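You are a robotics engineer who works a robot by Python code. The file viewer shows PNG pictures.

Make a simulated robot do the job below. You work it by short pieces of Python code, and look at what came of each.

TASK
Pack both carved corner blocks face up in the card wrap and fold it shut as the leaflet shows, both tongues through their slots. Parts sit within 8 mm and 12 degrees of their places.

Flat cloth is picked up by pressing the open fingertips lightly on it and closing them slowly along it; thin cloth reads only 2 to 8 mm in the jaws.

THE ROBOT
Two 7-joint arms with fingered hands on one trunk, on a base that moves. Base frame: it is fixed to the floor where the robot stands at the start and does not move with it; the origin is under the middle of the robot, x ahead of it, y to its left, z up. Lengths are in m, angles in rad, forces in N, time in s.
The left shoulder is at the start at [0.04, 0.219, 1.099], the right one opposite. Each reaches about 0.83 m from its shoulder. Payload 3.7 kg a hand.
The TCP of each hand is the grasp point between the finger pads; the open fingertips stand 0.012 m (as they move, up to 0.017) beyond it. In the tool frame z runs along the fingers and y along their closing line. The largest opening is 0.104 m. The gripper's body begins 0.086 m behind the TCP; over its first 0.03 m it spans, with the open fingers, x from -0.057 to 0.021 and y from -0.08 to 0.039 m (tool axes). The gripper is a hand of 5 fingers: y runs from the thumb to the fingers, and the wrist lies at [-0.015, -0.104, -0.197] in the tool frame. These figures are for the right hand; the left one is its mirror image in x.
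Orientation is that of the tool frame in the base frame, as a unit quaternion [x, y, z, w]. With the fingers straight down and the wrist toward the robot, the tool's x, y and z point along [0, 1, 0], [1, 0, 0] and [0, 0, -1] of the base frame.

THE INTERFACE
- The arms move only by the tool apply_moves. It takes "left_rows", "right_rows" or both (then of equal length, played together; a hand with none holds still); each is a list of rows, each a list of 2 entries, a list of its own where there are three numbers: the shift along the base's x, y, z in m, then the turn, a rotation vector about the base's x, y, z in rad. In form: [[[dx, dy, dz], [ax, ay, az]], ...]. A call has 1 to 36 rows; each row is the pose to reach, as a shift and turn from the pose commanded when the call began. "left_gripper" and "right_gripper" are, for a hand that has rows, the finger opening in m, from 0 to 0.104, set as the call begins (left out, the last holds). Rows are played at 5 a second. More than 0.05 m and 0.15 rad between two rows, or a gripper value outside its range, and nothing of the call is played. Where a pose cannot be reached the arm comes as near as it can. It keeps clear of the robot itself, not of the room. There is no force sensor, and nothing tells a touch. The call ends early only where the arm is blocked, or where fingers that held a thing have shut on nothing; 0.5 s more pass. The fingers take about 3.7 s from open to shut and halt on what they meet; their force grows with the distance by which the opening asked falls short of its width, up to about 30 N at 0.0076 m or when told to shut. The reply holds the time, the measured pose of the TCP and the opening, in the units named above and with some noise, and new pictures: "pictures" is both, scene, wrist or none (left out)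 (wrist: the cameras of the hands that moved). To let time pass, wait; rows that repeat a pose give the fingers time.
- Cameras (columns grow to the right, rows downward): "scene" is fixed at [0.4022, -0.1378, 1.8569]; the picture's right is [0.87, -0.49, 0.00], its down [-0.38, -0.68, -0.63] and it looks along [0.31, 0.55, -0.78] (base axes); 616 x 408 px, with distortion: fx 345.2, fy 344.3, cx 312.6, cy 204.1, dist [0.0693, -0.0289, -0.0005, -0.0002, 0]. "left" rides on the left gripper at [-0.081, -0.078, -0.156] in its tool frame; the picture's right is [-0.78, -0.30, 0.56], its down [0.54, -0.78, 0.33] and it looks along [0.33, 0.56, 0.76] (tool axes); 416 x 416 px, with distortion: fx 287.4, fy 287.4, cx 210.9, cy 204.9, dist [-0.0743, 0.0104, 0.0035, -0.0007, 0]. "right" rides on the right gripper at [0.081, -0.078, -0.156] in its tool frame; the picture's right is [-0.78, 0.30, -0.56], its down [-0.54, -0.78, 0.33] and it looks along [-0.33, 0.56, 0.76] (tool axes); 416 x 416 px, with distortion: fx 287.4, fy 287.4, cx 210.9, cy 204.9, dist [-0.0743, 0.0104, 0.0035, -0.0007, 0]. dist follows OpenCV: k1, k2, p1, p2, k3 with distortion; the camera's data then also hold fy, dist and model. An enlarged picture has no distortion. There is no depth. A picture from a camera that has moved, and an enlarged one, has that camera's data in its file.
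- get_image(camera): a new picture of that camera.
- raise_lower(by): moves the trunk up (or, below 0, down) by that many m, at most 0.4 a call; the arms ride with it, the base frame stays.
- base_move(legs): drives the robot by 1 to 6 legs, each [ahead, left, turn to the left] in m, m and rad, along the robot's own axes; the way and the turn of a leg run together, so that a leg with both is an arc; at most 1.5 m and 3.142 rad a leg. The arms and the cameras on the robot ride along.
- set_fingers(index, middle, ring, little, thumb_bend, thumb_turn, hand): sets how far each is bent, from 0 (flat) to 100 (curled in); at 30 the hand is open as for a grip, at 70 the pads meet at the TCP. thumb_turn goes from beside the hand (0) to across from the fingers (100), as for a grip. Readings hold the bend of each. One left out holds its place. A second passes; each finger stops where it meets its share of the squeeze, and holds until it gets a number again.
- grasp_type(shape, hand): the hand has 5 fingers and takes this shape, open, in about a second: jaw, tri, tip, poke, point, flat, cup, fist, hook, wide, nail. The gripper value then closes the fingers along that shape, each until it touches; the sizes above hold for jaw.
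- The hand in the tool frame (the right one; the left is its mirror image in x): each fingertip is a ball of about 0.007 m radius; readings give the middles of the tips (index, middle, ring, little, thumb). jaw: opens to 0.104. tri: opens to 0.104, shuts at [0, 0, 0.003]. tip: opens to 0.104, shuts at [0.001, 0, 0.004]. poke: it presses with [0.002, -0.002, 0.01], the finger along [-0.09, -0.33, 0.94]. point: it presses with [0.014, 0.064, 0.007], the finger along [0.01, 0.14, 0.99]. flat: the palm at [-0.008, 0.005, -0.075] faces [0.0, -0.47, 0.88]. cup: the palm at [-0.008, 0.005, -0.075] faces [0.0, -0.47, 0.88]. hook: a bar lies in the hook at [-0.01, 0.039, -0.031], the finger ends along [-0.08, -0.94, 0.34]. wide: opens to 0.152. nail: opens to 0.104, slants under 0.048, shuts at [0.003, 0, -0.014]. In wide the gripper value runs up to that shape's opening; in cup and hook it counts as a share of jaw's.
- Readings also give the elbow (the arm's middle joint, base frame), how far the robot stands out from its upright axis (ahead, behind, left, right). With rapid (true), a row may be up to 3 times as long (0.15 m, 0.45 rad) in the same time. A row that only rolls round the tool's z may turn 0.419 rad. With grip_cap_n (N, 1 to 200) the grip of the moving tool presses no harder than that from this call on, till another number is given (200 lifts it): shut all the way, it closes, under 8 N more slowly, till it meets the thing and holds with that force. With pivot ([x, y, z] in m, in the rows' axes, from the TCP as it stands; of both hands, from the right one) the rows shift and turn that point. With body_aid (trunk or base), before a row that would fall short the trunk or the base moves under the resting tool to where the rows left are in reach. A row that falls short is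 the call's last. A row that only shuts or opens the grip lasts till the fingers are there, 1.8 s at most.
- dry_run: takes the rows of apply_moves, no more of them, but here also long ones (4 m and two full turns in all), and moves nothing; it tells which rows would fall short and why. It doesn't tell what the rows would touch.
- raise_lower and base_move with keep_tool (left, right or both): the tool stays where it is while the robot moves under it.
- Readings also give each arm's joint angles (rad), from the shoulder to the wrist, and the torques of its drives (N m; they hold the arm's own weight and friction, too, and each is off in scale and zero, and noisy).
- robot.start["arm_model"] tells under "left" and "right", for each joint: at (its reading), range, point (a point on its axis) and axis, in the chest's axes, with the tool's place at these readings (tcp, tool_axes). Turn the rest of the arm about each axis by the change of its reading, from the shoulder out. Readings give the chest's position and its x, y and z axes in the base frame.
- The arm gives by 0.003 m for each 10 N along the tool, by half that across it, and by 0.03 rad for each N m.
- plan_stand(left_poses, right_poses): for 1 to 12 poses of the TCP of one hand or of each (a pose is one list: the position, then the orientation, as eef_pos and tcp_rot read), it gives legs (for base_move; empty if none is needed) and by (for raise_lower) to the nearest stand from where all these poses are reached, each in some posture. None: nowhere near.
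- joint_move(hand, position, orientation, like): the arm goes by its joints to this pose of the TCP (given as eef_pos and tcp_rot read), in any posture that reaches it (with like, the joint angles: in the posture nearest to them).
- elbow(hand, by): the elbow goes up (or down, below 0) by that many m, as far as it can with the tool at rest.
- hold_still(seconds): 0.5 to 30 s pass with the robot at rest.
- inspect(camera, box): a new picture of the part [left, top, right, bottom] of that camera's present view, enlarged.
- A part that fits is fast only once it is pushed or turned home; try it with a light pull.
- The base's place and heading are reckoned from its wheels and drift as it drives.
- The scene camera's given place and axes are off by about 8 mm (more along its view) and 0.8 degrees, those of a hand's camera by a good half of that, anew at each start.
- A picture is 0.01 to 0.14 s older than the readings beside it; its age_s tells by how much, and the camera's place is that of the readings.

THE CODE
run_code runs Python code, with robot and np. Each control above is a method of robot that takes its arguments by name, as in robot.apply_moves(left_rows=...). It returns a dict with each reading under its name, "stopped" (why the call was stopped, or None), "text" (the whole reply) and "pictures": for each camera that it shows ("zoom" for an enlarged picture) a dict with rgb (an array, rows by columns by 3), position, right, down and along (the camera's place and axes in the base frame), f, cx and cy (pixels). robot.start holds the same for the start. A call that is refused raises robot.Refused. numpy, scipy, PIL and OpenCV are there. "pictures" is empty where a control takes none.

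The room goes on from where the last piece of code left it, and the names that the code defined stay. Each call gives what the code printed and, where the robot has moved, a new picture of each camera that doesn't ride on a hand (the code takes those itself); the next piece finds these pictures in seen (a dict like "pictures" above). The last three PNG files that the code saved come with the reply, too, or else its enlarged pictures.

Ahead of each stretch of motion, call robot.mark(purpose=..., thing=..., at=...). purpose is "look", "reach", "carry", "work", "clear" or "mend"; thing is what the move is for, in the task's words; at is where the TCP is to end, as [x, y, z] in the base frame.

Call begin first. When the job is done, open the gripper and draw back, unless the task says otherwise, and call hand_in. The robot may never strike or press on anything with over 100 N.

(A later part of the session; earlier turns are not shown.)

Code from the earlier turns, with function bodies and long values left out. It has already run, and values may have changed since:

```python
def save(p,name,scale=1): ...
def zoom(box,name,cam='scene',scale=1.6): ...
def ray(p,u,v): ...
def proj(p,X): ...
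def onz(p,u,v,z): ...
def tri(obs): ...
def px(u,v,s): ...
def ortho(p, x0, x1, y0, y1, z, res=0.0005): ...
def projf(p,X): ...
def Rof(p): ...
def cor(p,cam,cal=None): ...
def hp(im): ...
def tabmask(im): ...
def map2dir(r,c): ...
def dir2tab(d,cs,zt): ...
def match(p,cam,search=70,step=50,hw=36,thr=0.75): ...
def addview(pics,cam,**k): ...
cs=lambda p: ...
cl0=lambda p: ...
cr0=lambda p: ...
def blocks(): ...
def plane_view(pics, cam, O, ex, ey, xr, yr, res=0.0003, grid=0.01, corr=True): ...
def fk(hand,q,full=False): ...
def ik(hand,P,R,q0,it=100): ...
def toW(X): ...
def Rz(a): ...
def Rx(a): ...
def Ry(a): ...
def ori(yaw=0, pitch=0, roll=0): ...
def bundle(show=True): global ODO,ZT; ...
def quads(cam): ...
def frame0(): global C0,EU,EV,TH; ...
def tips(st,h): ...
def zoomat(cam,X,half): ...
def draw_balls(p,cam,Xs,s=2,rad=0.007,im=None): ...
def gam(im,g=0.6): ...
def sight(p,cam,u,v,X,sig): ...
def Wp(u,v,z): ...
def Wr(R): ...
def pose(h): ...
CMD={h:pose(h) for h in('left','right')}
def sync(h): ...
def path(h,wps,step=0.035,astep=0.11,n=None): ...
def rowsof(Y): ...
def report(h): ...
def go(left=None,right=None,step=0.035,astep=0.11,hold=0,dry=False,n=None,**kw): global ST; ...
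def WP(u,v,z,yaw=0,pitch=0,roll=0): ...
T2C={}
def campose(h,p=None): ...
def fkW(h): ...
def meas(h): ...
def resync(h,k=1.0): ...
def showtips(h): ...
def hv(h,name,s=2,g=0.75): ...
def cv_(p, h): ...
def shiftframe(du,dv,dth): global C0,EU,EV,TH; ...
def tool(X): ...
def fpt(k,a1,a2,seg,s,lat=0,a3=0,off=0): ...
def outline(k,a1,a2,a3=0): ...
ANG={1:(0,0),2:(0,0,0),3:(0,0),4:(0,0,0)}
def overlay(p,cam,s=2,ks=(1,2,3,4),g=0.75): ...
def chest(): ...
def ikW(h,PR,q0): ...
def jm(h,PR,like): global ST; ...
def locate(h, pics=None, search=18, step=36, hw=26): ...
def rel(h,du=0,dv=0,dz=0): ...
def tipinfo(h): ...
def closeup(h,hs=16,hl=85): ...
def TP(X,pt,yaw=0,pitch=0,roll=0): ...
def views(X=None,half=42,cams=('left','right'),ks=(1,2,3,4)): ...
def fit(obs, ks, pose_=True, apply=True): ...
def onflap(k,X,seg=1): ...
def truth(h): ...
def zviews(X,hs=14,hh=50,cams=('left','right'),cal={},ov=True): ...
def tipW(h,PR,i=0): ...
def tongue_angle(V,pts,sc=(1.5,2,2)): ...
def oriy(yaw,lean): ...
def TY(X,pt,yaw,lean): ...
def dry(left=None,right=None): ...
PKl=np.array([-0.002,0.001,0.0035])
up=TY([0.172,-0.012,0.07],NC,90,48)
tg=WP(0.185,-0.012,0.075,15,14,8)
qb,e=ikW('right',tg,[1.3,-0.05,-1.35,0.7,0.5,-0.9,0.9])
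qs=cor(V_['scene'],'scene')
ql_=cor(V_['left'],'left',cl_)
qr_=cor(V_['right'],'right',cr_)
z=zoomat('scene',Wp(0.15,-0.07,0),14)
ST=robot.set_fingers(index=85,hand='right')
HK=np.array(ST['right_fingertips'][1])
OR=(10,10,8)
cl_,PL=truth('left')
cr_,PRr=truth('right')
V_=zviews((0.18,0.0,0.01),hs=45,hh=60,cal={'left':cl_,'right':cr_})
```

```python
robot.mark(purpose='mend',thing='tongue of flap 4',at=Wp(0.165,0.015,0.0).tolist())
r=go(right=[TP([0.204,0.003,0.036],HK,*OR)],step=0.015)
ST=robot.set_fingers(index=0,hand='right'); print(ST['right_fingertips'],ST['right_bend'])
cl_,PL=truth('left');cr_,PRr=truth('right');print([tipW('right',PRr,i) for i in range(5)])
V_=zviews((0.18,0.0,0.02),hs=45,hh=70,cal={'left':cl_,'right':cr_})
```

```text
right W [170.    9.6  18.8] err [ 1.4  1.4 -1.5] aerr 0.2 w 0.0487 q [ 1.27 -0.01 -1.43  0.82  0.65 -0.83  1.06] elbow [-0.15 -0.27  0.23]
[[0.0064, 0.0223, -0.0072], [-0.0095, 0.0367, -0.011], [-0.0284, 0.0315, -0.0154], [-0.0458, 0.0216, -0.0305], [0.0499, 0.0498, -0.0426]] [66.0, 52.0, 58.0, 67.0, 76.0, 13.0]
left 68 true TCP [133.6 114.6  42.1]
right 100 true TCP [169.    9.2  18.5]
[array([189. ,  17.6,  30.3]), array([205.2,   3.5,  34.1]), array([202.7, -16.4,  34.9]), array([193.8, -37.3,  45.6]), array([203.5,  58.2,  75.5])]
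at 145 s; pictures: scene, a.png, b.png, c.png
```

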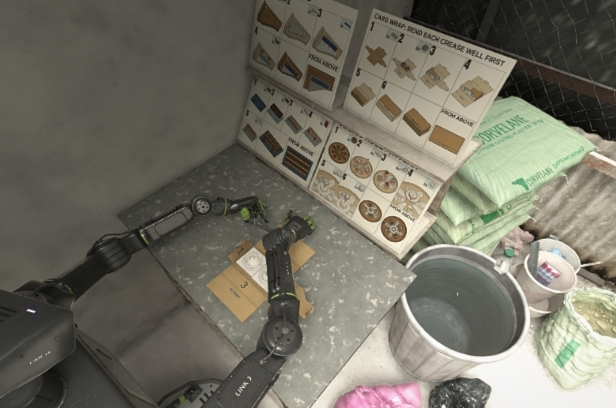

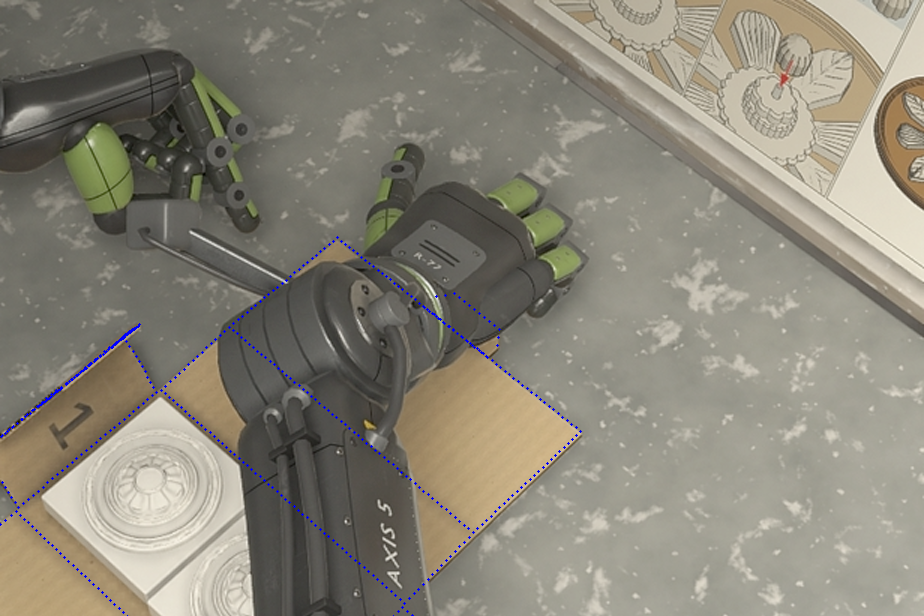

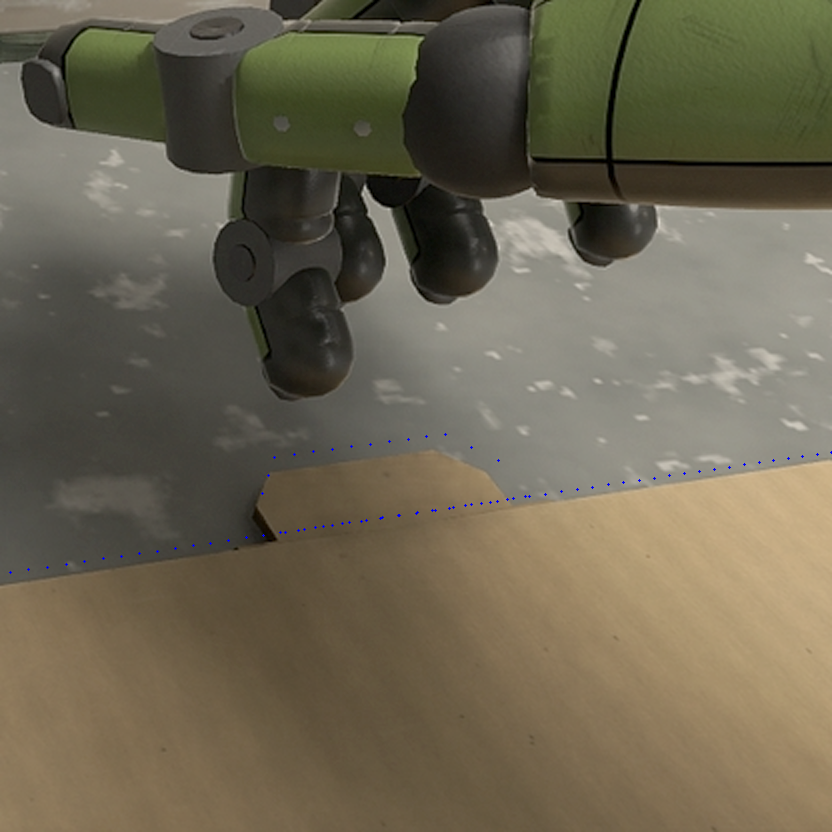

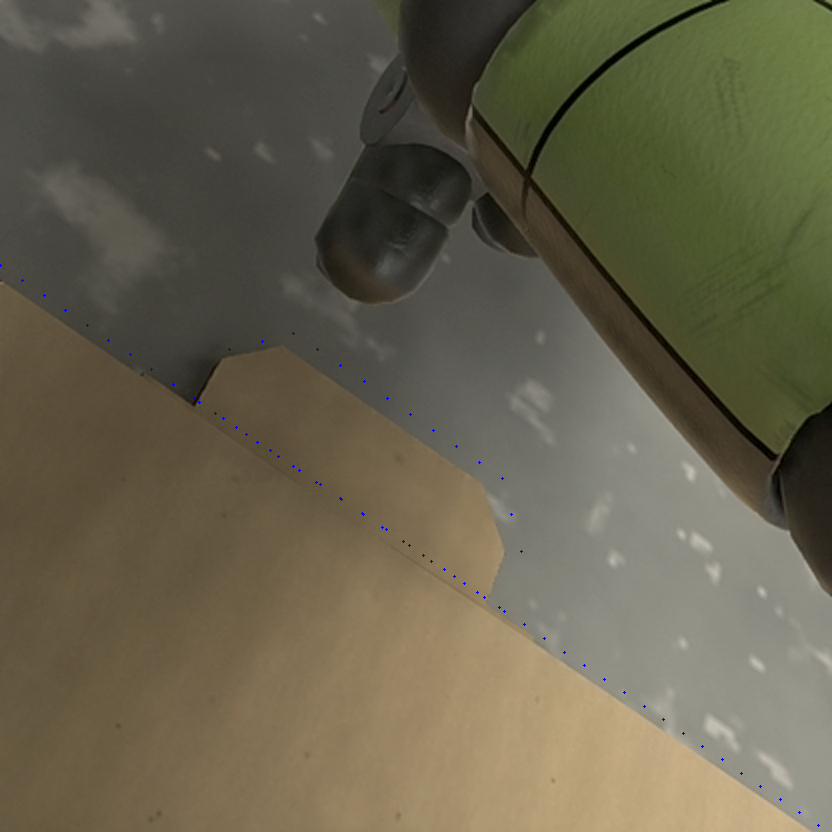

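```python
ANG[4]=(0,0,0)
OR=(16,10,9)
robot.mark(purpose='reach',thing='tongue of flap 4',at=TP([0.196,0.008,0.009],HK,*OR)[0].tolist())
r=go(left=[TP([0.14,0.09,0.035],PKl,-10,20,-40),TP([0.145,0.077,0.0075],PKl,-10,20,-38)],right=[TP([0.202,0.008,0.034],HK,*OR)],step=0.008,hold=3); tipinfo('left');print(ST['right_fingertips'],ST['right_bend'])
if ST['right_fingertips'][0][1]<0.09:
    ST=robot.hold_still(seconds=1.5);print(ST['right_fingertips'],ST['right_bend'])
cl_,PL=locate('left');cr_,PRr=truth('right');print(tipW('left',PL),[tipW('right',PRr,i) for i in range(5)])
V_=zviews((0.18,0.0,0.02),hs=45,hh=70,cal={'left':cl_,'right':cr_})
```

```text
left W [145.5  80.5  11.3] err [2.  0.3 2.7] aerr 0.2 w 0.0 q [ 0.79  0.51 -0.75  1.14  1.35 -0.52  0.16] elbow [-0.29  0.27  0.13]
right W [163.7  10.4  20.2] err [-2.1 -0.4  1.7] aerr 0.3 w 0.0404 q [ 1.26  0.02 -1.41  0.85  0.73 -0.77  0.92] elbow [-0.15 -0.28  0.23]
left tq [9.97, 3.29, 4.42, 2.43, -0.37, 0.39, -0.12] idx [-0.0026, -0.0031, 0.0025] th [-0.0063, -0.0036, -0.0411] w 0.0
[[0.0088, 0.0613, -0.0063], [-0.0095, 0.0367, -0.011], [-0.0284, 0.0315, -0.0154], [-0.0458, 0.0216, -0.0305], [0.0499, 0.0498, -0.0426]] [32.0, 52.0, 58.0, 67.0, 76.0, 13.0]
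[[0.0103, 0.0813, -0.0151], [-0.0095, 0.0367, -0.011], [-0.0284, 0.0315, -0.0154], [-0.0458, 0.0216, -0.0305], [0.0499, 0.0498, -0.0426]] [15.0, 52.0, 58.0, 67.0, 76.0, 13.0]
left 59 true TCP [144.   79.9  11.8]
right 74 true TCP [163.8   9.7  17.8]
[145.6  76.8  11.3] [array([236.9,  36.7,  48.2]), array([200.1,   7.8,  33.9]), array([199.7, -12.3,  34.4]), array([193.2, -34.1,  44.9]), array([192.9,  61.5,  75.9])]
at 149 s; pictures: scene, a.png, b.png, c.png
```

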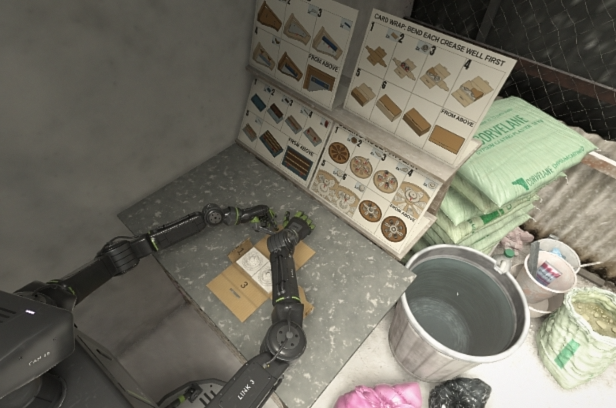

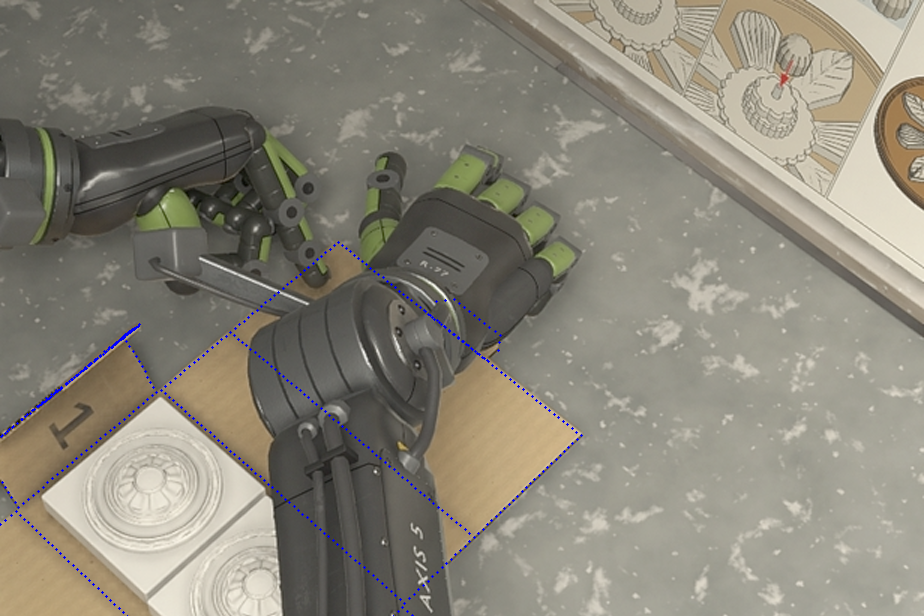

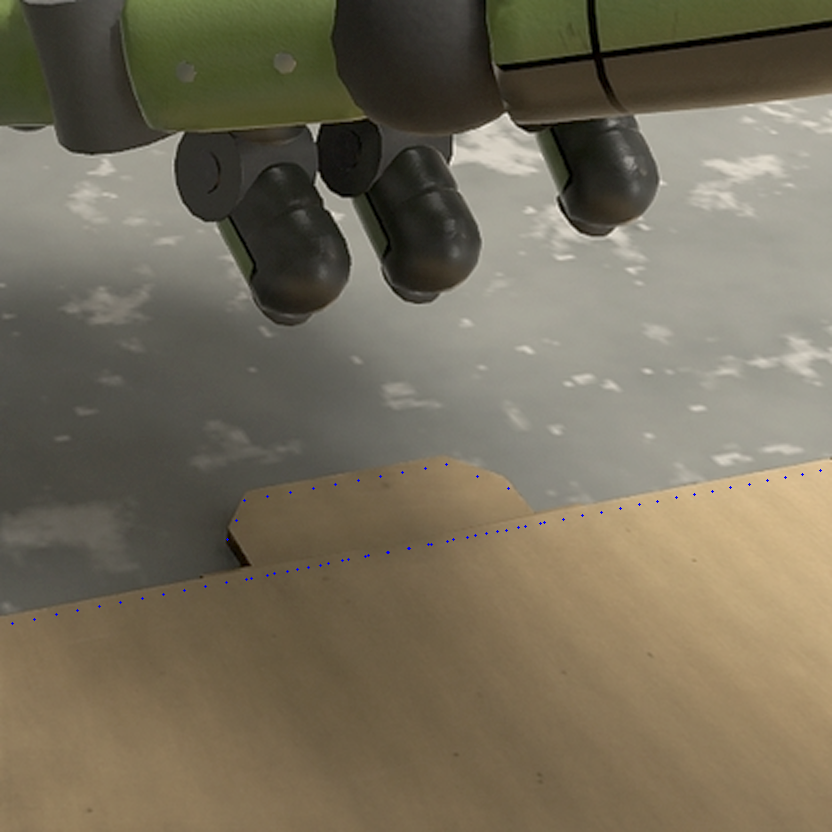

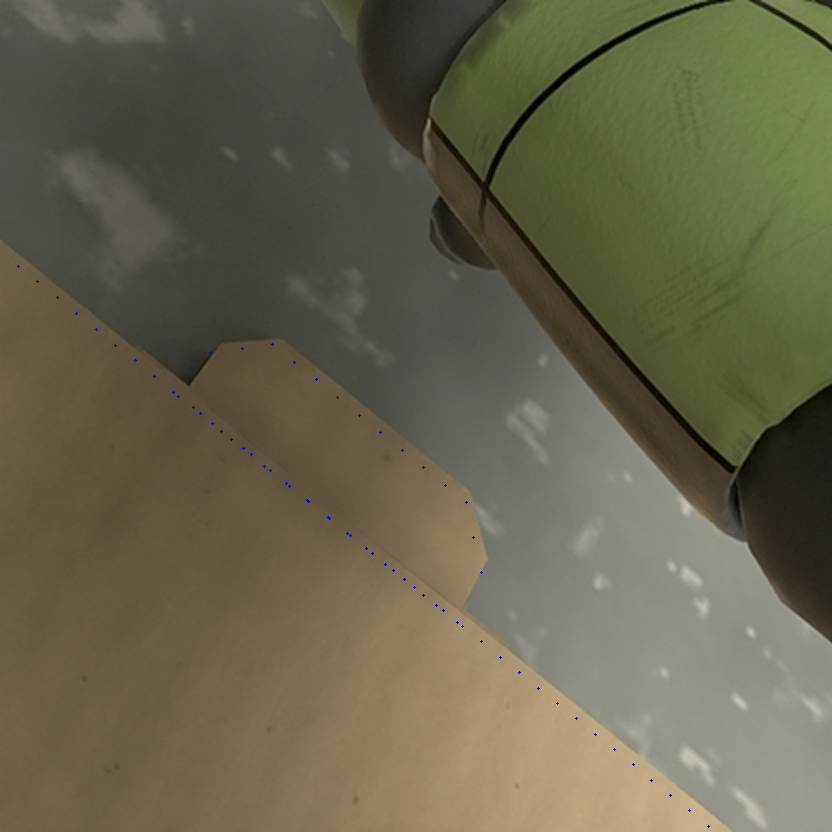

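```python
r=go(right=[TP([0.199,0.0095,0.02],HK,*OR),TP([0.1965,0.0095,0.0075],HK,*OR)],step=0.008); tipinfo('right')
cr_,PRr=locate('right');print([tipW('right',PRr,i) for i in range(5)])
V_=zviews((0.185,0.0,0.008),hs=30,hh=40,cal={'left':cl_,'right':cr_})
```

```text
right W [160.2  11.   -5.4] err [ 0.1 -0.7  2.6] aerr 0.3 w 0.0454 q [ 1.22  0.01 -1.42  0.81  0.69 -0.72  0.93] elbow [-0.16 -0.28  0.22]
right tq [17.05, -3.07, 4.7, 1.51, -0.33, 0.58, -0.01] idx [0.0116, 0.0882, -0.0189] th [0.0499, 0.0498, -0.0426] w 0.0454
right 40 true TCP [160.1  10.6  -6.9]
[array([238.9,  39.7,  27.9]), array([196.4,   8.5,   8.5]), array([196. , -11.6,   9. ]), array([189.4, -33.4,  19.5]), array([189.1,  62.2,  50.4])]
at 150 s; pictures: scene, a.png, b.png, c.png
```

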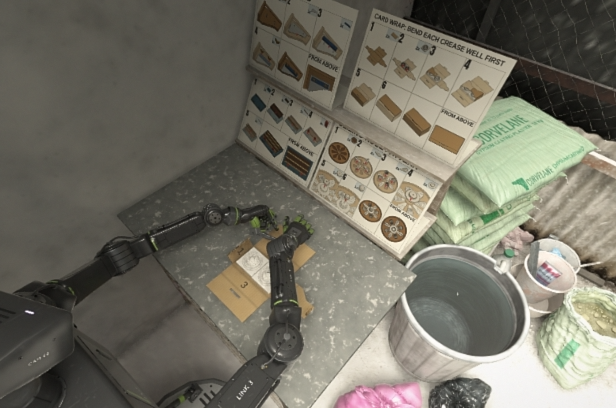

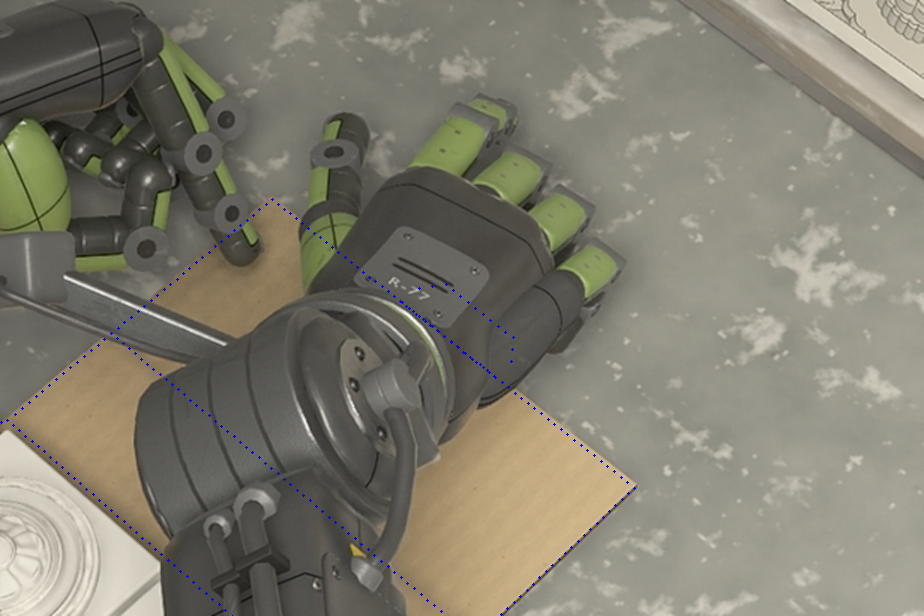

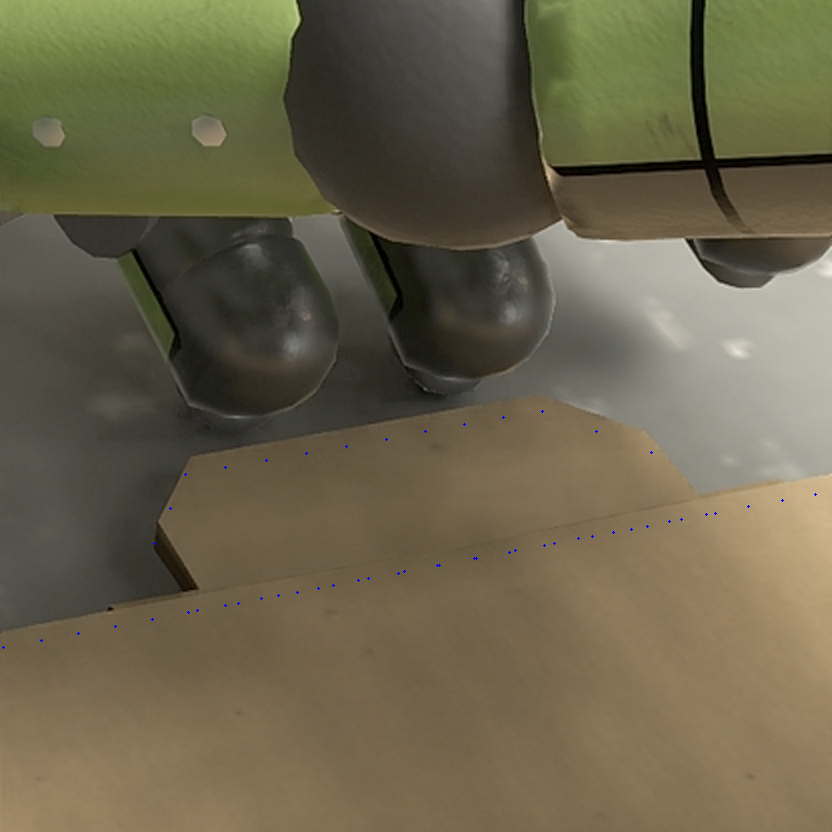

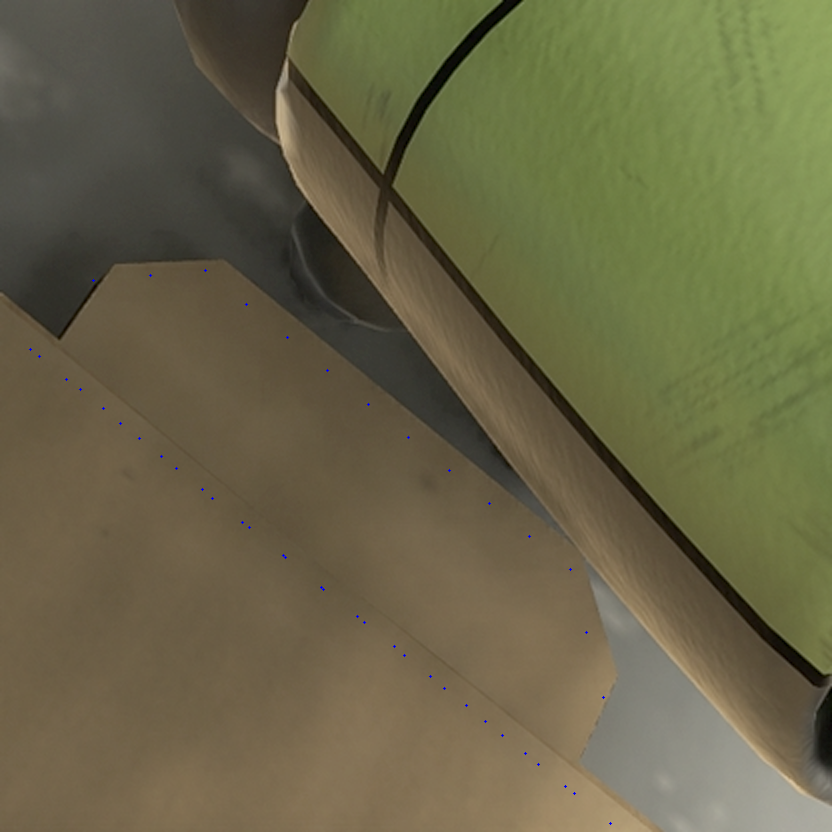

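```python
robot.mark(purpose='work',thing='tongue of flap 4',at=TP([0.165,0.0095,0.012],HK,*OR)[0].tolist())
CMD['right']=(TP([0.1964,0.0088,0.0078],HK,*OR)[0],CMD['right'][1])
def nb(ph,rho): return TP([0.174+0.0025+rho/1000*np.cos(np.radians(ph)),0.009,0.0085+rho/1000*np.sin(np.radians(ph))],HK,*OR)
r=go(right=[nb(-1,12.5)],step=0.003); tipinfo('right');print(ST['right_fingertips'])
cl_,PL=locate('left');cr_,PRr=locate('right');print([tipW('right',PRr,i) for i in (1,2)])
z=zoomat('left',Wp(0.185,0,0.008),40);save(overlay(z,'left',2),'a.png')
r=go(right=[nb(20,12.5),nb(45,12.5)],step=0.003); tipinfo('right');print(ST['right_fingertips'])
cr_,PRr=locate('right');print([tipW('right',PRr,i) for i in (1,2)])
z=zoomat('left',Wp(0.185,0,0.008),40);save(overlay(z,'left',2),'b.png')
z=zoomat('right',Wp(0.185,0,0.008),50);save(overlay(z,'right',2),'c.png')
```

```text
right W [154.8  11.4  -6.7] err [1.9 0.8 0.5] aerr 0.3 w 0.0473 q [ 1.21  0.03 -1.42  0.87  0.66 -0.75  0.97] elbow [-0.16 -0.29  0.21]
right tq [15.14, -3.21, 4.31, 2.71, 0.2, 0.08, -0.06] idx [0.0112, 0.094, -0.022] th [0.0499, 0.0498, -0.0426] w 0.0473
[[0.0112, 0.094, -0.022], [-0.0104, 0.039, -0.0112], [-0.029, 0.033, -0.0151], [-0.0458, 0.0216, -0.0305], [0.0499, 0.0498, -0.0426]]
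left 27 true TCP [144.4  79.7  11.5]
right 35 true TCP [154.   10.8  -7.4]
[array([192.7,   8.4,   8.5]), array([191.5, -11.5,   8.5])]
right W [149.4   9.9   1.6] err [ 0.7 -1.1 -0.2] aerr 0.1 w 0.0484 q [ 1.23  0.04 -1.44  0.91  0.68 -0.77  1.  ] elbow [-0.16 -0.29  0.22]
right tq [18.67, -2.98, 6.14, 1.38, -0.45, 0.74, -0.04] idx [0.0119, 0.0965, -0.0257] th [0.0499, 0.0498, -0.0426] w 0.0484
[[0.0119, 0.0965, -0.0257], [-0.0104, 0.0367, -0.0113], [-0.0293, 0.0312, -0.0157], [-0.0458, 0.0216, -0.0305], [0.0499, 0.0498, -0.0426]]
right 34 true TCP [150.4  11.2   0.8]
[array([186.9,   8.2,  16.3]), array([186.2, -12. ,  16.8])]
at 154 s; pictures: scene, a.png, b.png, c.png
```

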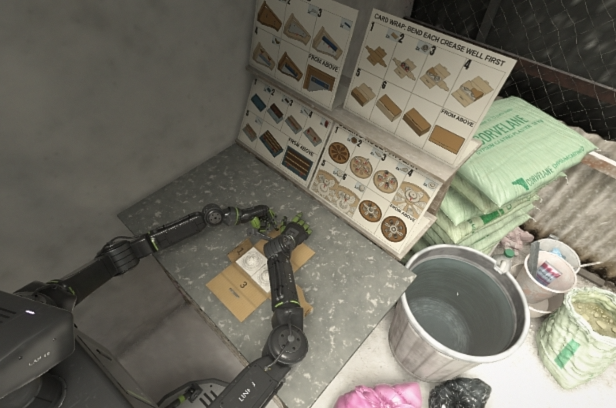

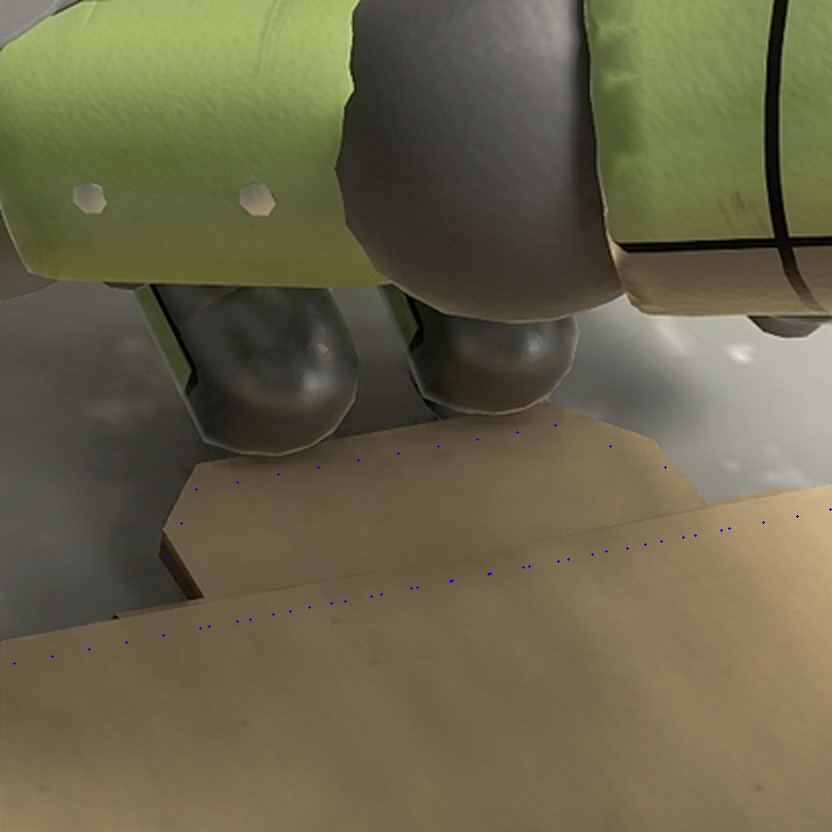

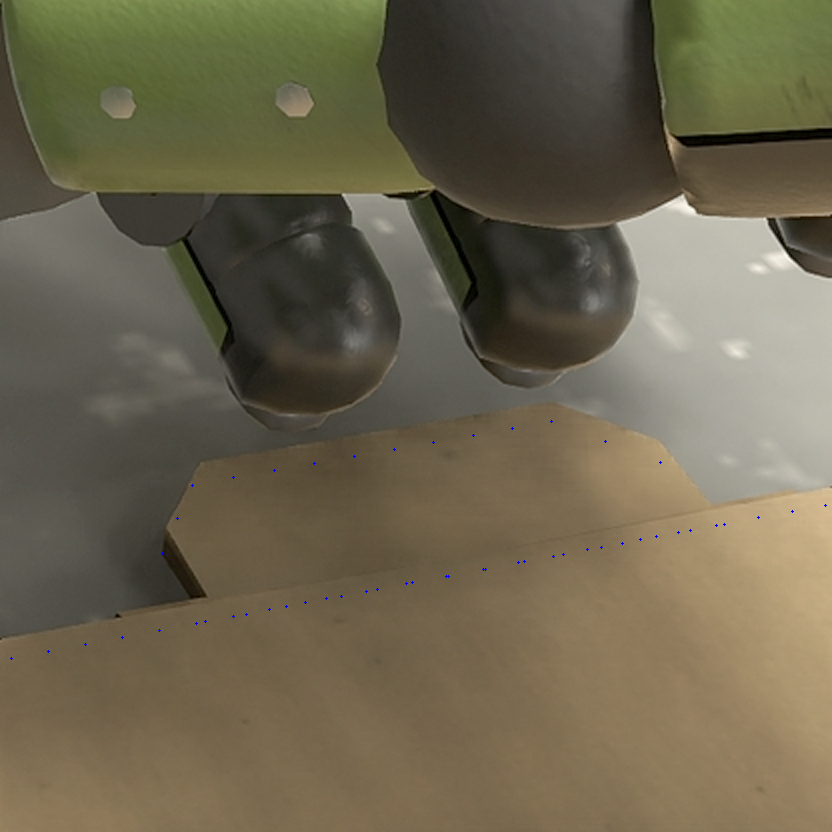

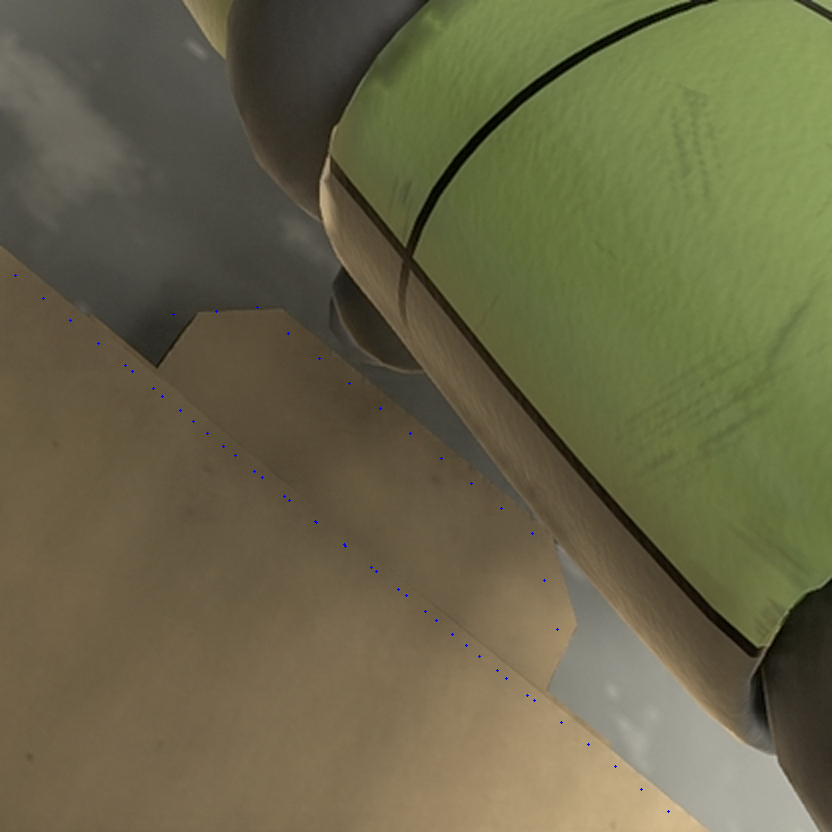

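```python
truth('right');truth('left')
ORn=(0,-3,28)
wl=[TP([0.135,0.08,0.03],PKl,-15,20,-38),TP([0.085,0.076,0.028],PKl,-42,15,-30),TP([0.079,0.074,0.016],PKl,-45,15,-30)]
wr=[WP(0.165,0.0,0.03,10,6,14),WP(0.17,-0.04,0.05,*ORn)]
d=go(left=wl,right=wr,dry=True)
dry(right=wr+[WP(0.17,-0.04,-0.005,*ORn)])
if 'every row' in d['text']:
    robot.mark(purpose='mend',thing='flap 4 of the card wrap',at=Wp(0.165,-0.04,0).tolist())
    r=go(left=wl,right=wr,step=0.02)
    ST=robot.grasp_type(shape='nail',hand='right')
    cl_,PL=truth('left');cr_,PRr=truth('right');print(tipW('left',PL))
    r=go(left=[TP([0.079,0.074,0.0072],PKl,-45,15,-30)],right=[WP(0.17,-0.04,0.03,*ORn)],right_gripper=0.02,step=0.005,hold=6);tipinfo('left');tipinfo('right')
    cl_,PL=locate('left');cr_,PRr=truth('right');print(tipW('left',PL))
    V_=views((0.1,0.0,0.03),half=50)
```

```text
right 34 true TCP [150.4  11.2   0.8]
left 30 true TCP [143.7  79.7  11.6]
8 rows every row is in reach
left fingertips at the last pose, as now bent (base frame): [[0.575, 0.496, 0.851], [0.574, 0.534, 0.887], [0.578, 0.552, 0.885], [0.582, 0.566, 0.884], [0.569, 0.519, 0.89]]
right fingertips at the last pose, as now bent (base frame): [[0.787, 0.442, 0.913], [0.734, 0.411, 0.893], [0.734, 0.391, 0.888], [0.732, 0.368, 0.893], [0.736, 0.452, 0.948]]
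every row is in reach
left W [80.8 80.4 16.2] err [-0.1  2.8 -1.5] aerr 0.2 w 0.0 q [ 0.95  0.45 -0.7   0.86  1.75 -1.17 -0.65] elbow [-0.26  0.26  0.16]
right W [171.  -40.7  51.7] err [ 1.2 -0.4  1.7] aerr 0.3 w 0.0484 q [ 1.24  0.18 -1.21  0.92  1.01 -0.85  0.94] elbow [-0.15 -0.34  0.22]
left 151 true TCP [79.8 81.  15.4]
right 148 true TCP [170.3 -39.4  50. ]
[79.4 77.4 14.5]
left W [81.  78.1 13.4] err [0.8 0.7 4.5] aerr 0.4 w 0.0 q [ 0.95  0.44 -0.69  0.85  1.75 -1.16 -0.67] elbow [-0.26  0.26  0.16]
right W [168.5 -38.6  30.3] err [-1.8  0.9  0.3] aerr 0.2 w 0.0199 q [ 1.22  0.17 -1.25  0.88  1.02 -0.8   0.93] elbow [-0.16 -0.33  0.22]
left tq [8.7, 1.94, 2.02, 2.64, -0.55, 0.05, -0.09] idx [-0.0008, -0.0012, 0.0034] th [-0.0052, -0.0028, -0.0406] w 0.0
right tq [19.21, -1.47, 5.81, 2.2, -0.21, 0.73, -0.05] idx [0.003, 0.0177, -0.0125] th [0.001, -0.0184, -0.0147] w 0.0199
left 103 true TCP [80.7 78.4 12.7]
right 146 true TCP [169.2 -39.2  29.9]
[78.8 76.8 10.1]
at 160 s; pictures: scene, a.png, b.png, c.png
```

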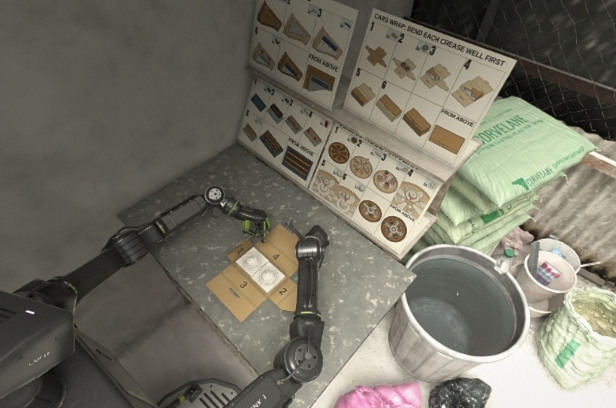

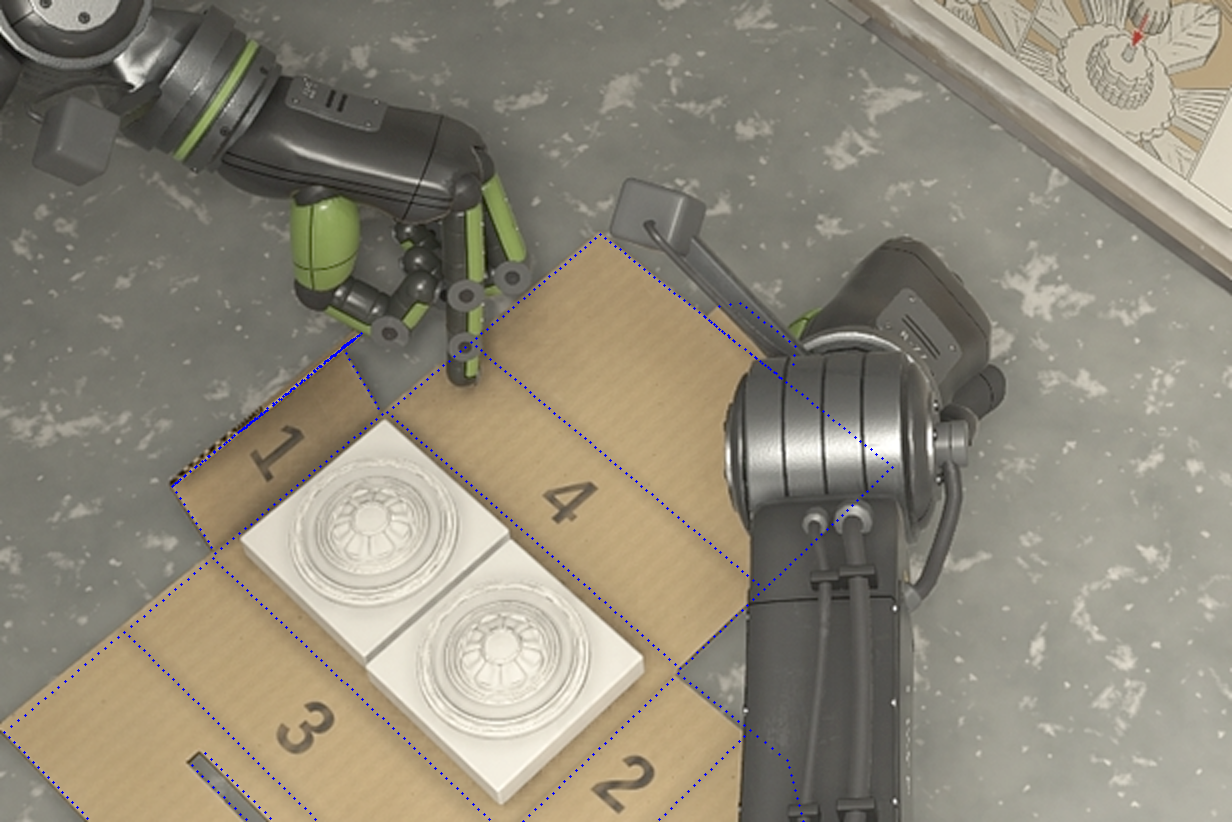

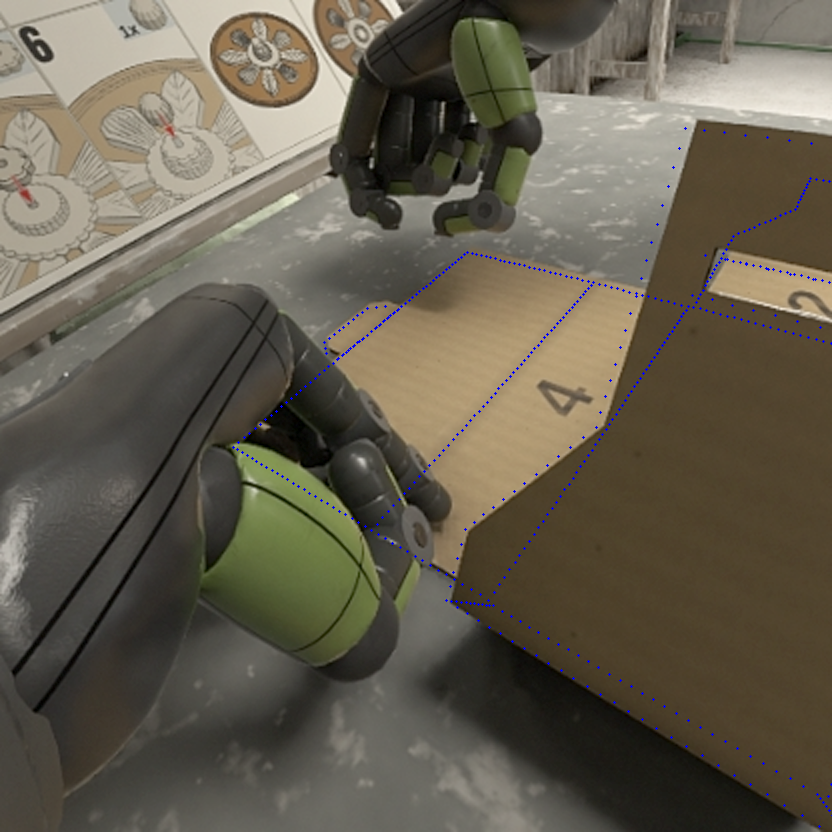

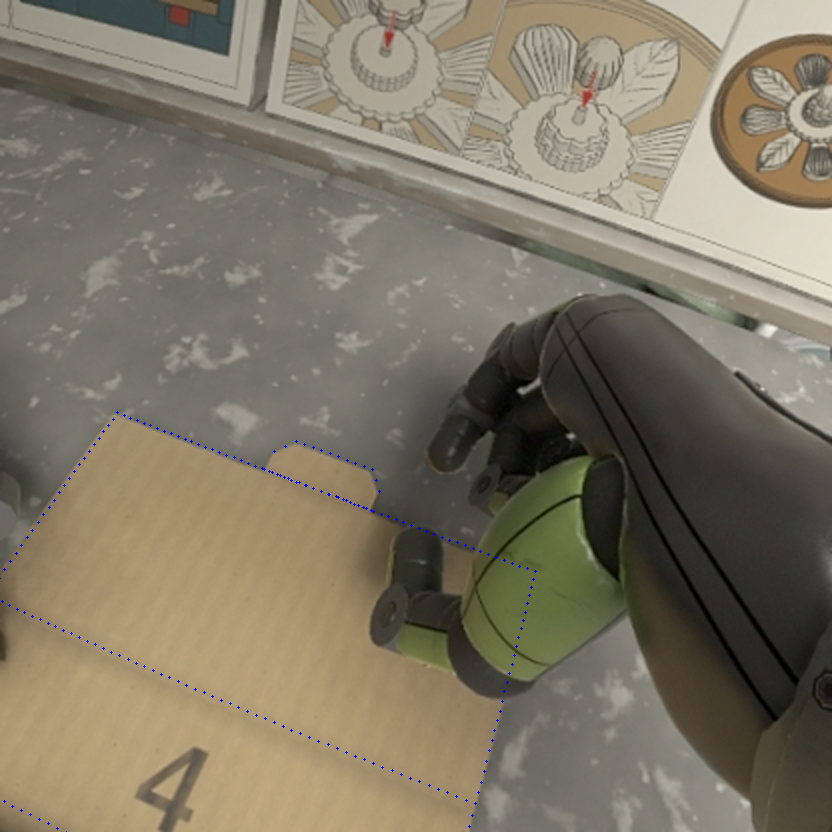

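```python
NI=np.array([-0.0025,0.0132,-0.0045]); ORn=(0,-5,28)
r=go(right=[TP([0.18,-0.04,0.012],NI,*ORn),TP([0.1785,-0.04,-0.0008],NI,*ORn)],step=0.008); tipinfo('right')
cr_,PRr=locate('right');e_=toW(PRr[0]+PRr[1]@NI);print(e_)
r=go(right=[rel('right',0.1695-e_[0],0,float(np.clip(-0.0003-e_[2],-0.003,0.0005)))],step=0.003); tipinfo('right')
cl_,PL=locate('left');cr_,PRr=locate('right');e_=toW(PRr[0]+PRr[1]@NI);print(e_,toW(CMD['right'][0]+CMD['right'][1]@NI))
V_=zviews((0.172,-0.04,0.008),hs=40,hh=40,cal={'left':cl_,'right':cr_})
```

```text
right W [165.7 -36.2  -1.5] err [0.7 0.2 1.1] aerr 0.3 w 0.02 q [ 1.18  0.12 -1.23  0.76  1.07 -0.76  0.83] elbow [-0.16 -0.31  0.21]
right tq [18.78, -2.16, 4.41, 2.62, -0.21, 0.65, -0.01] idx [0.003, 0.0177, -0.0125] th [0.001, -0.0184, -0.0147] w 0.02
right 151 true TCP [166.3 -35.8  -3. ]
[ 0.1798 -0.0396 -0.0013]
right W [156.4 -37.   -1.7] err [ 1.9 -0.3  0.4] aerr 0.3 w 0.0206 q [ 1.17  0.15 -1.24  0.85  1.03 -0.78  0.9 ] elbow [-0.16 -0.33  0.21]
right tq [17.37, -1.95, 4.73, 3.0, -0.05, 0.36, 0.01] idx [0.0028, 0.0196, -0.0131] th [0.0029, -0.0174, -0.0149] w 0.0206
left 92 true TCP [79.9 78.8 12.7]
right 164 true TCP [157.4 -36.7  -2.5]
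[ 0.1709 -0.0404 -0.0008] [ 0.1682 -0.04   -0.0003]
at 163 s; pictures: scene, a.png, b.png, c.png
```

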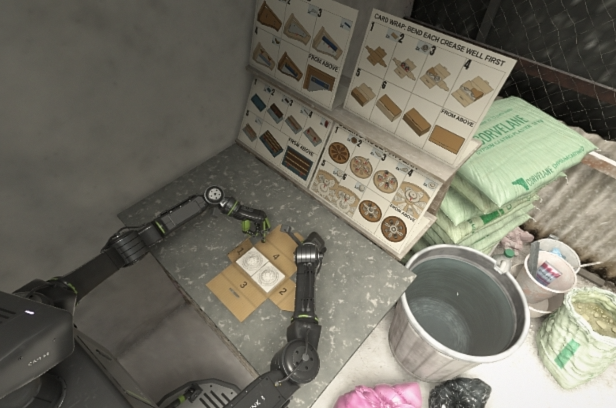

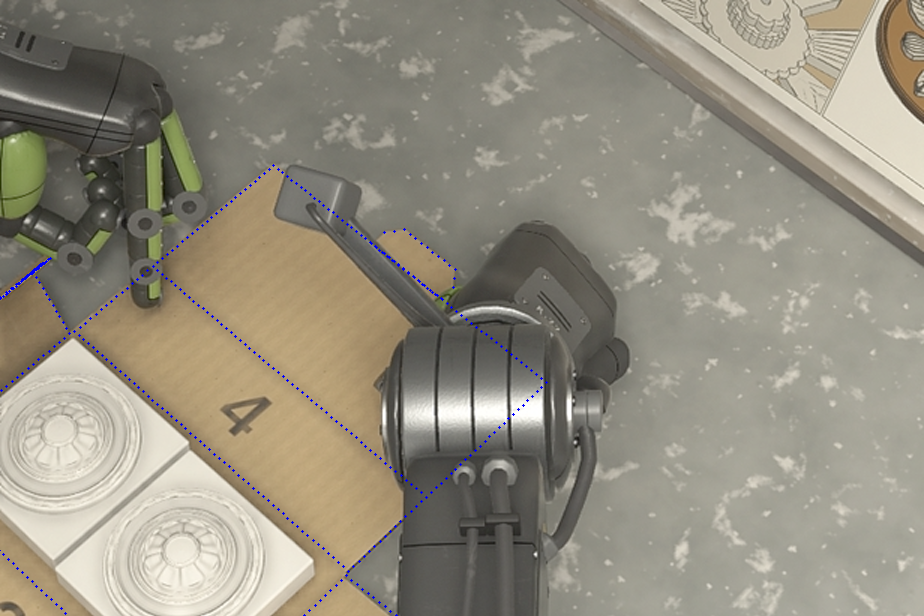

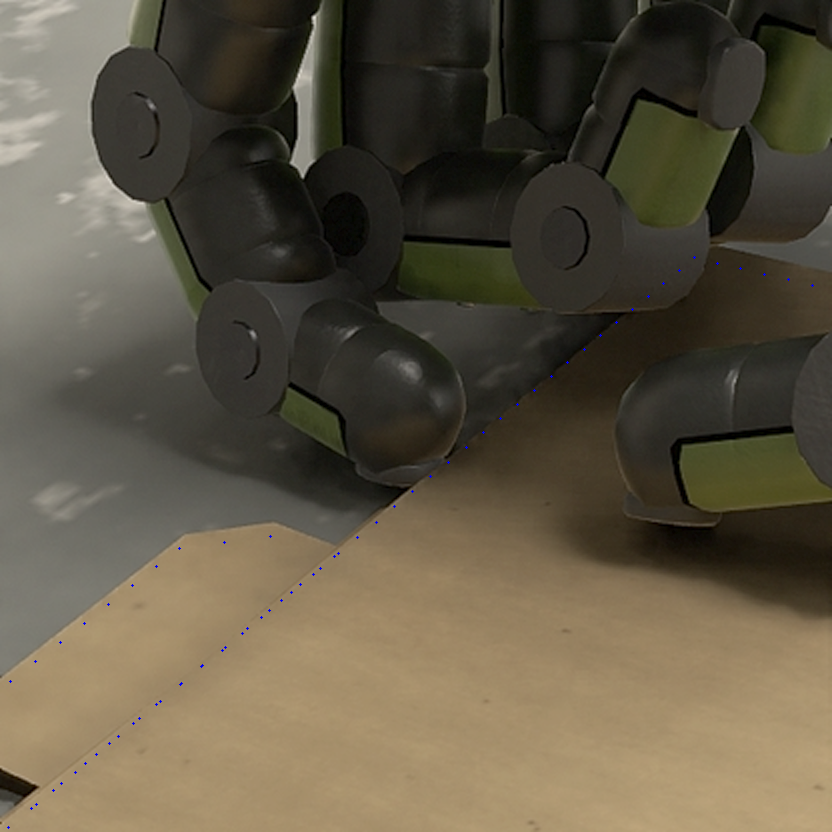

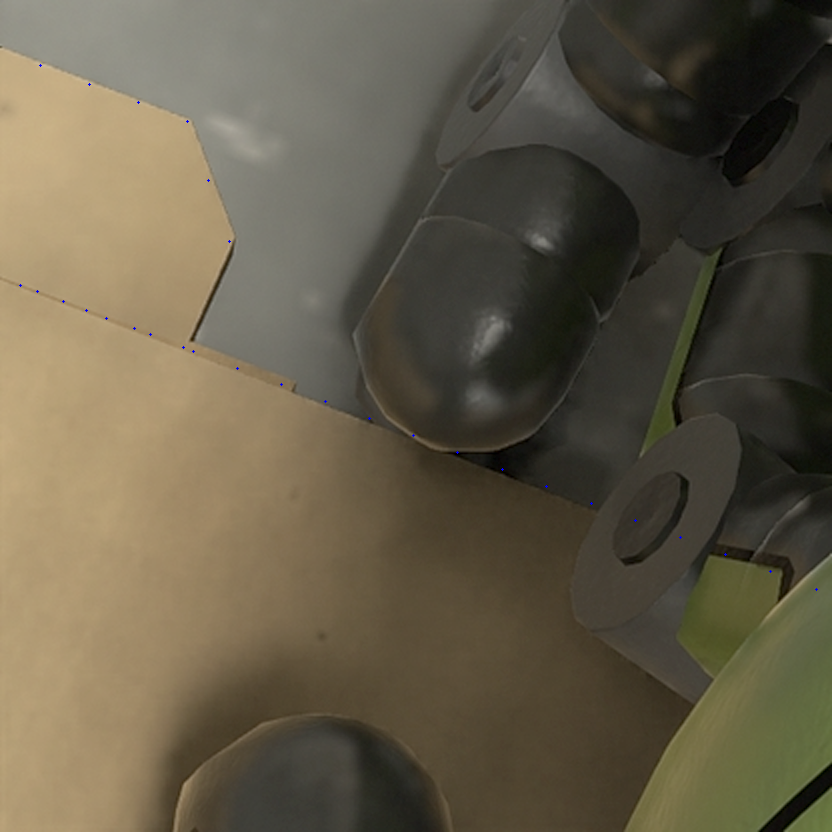

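```python
def n4(a,rho,pi_): return TP([0.0958+rho/1000*np.cos(np.radians(a)),-0.04,rho/1000*np.sin(np.radians(a))],NI,0,pi_,28)
robot.mark(purpose='work',thing='flap 4 of the card wrap',at=n4(55,74,12)[0].tolist())
r=go(right=[n4(10,72.3,-3),n4(25,72.5,2),n4(40,73,7),n4(55,73.5,12)],step=0.007); tipinfo('right')
cl_,PL=locate('left');cr_,PRr=locate('right');e_=toW(PRr[0]+PRr[1]@NI);print(e_,toW(CMD['right'][0]+CMD['right'][1]@NI))
ANG[4]=(0,55,0)
V_=zviews((0.14,-0.02,0.04),hs=45,hh=100,cal={'left':cl_,'right':cr_})
```

```text
right W [127.4 -35.1  55.8] err [ 1.5 -0.2  0.7] aerr 0.1 w 0.0204 q [ 1.12  0.32 -1.27  1.4   0.42 -0.93  1.52] elbow [-0.17 -0.38  0.19]
right tq [17.15, -1.55, 6.84, 2.23, -0.77, 0.56, 0.01] idx [0.0031, 0.0172, -0.0138] th [0.0029, -0.0174, -0.0149] w 0.0204
left 91 true TCP [80.  78.1 12.7]
right 156 true TCP [126.5 -34.1  54.2]
[ 0.1385 -0.0396  0.0592] [ 0.138  -0.04    0.0602]
at 165 s; pictures: scene, a.png, b.png, c.png
```

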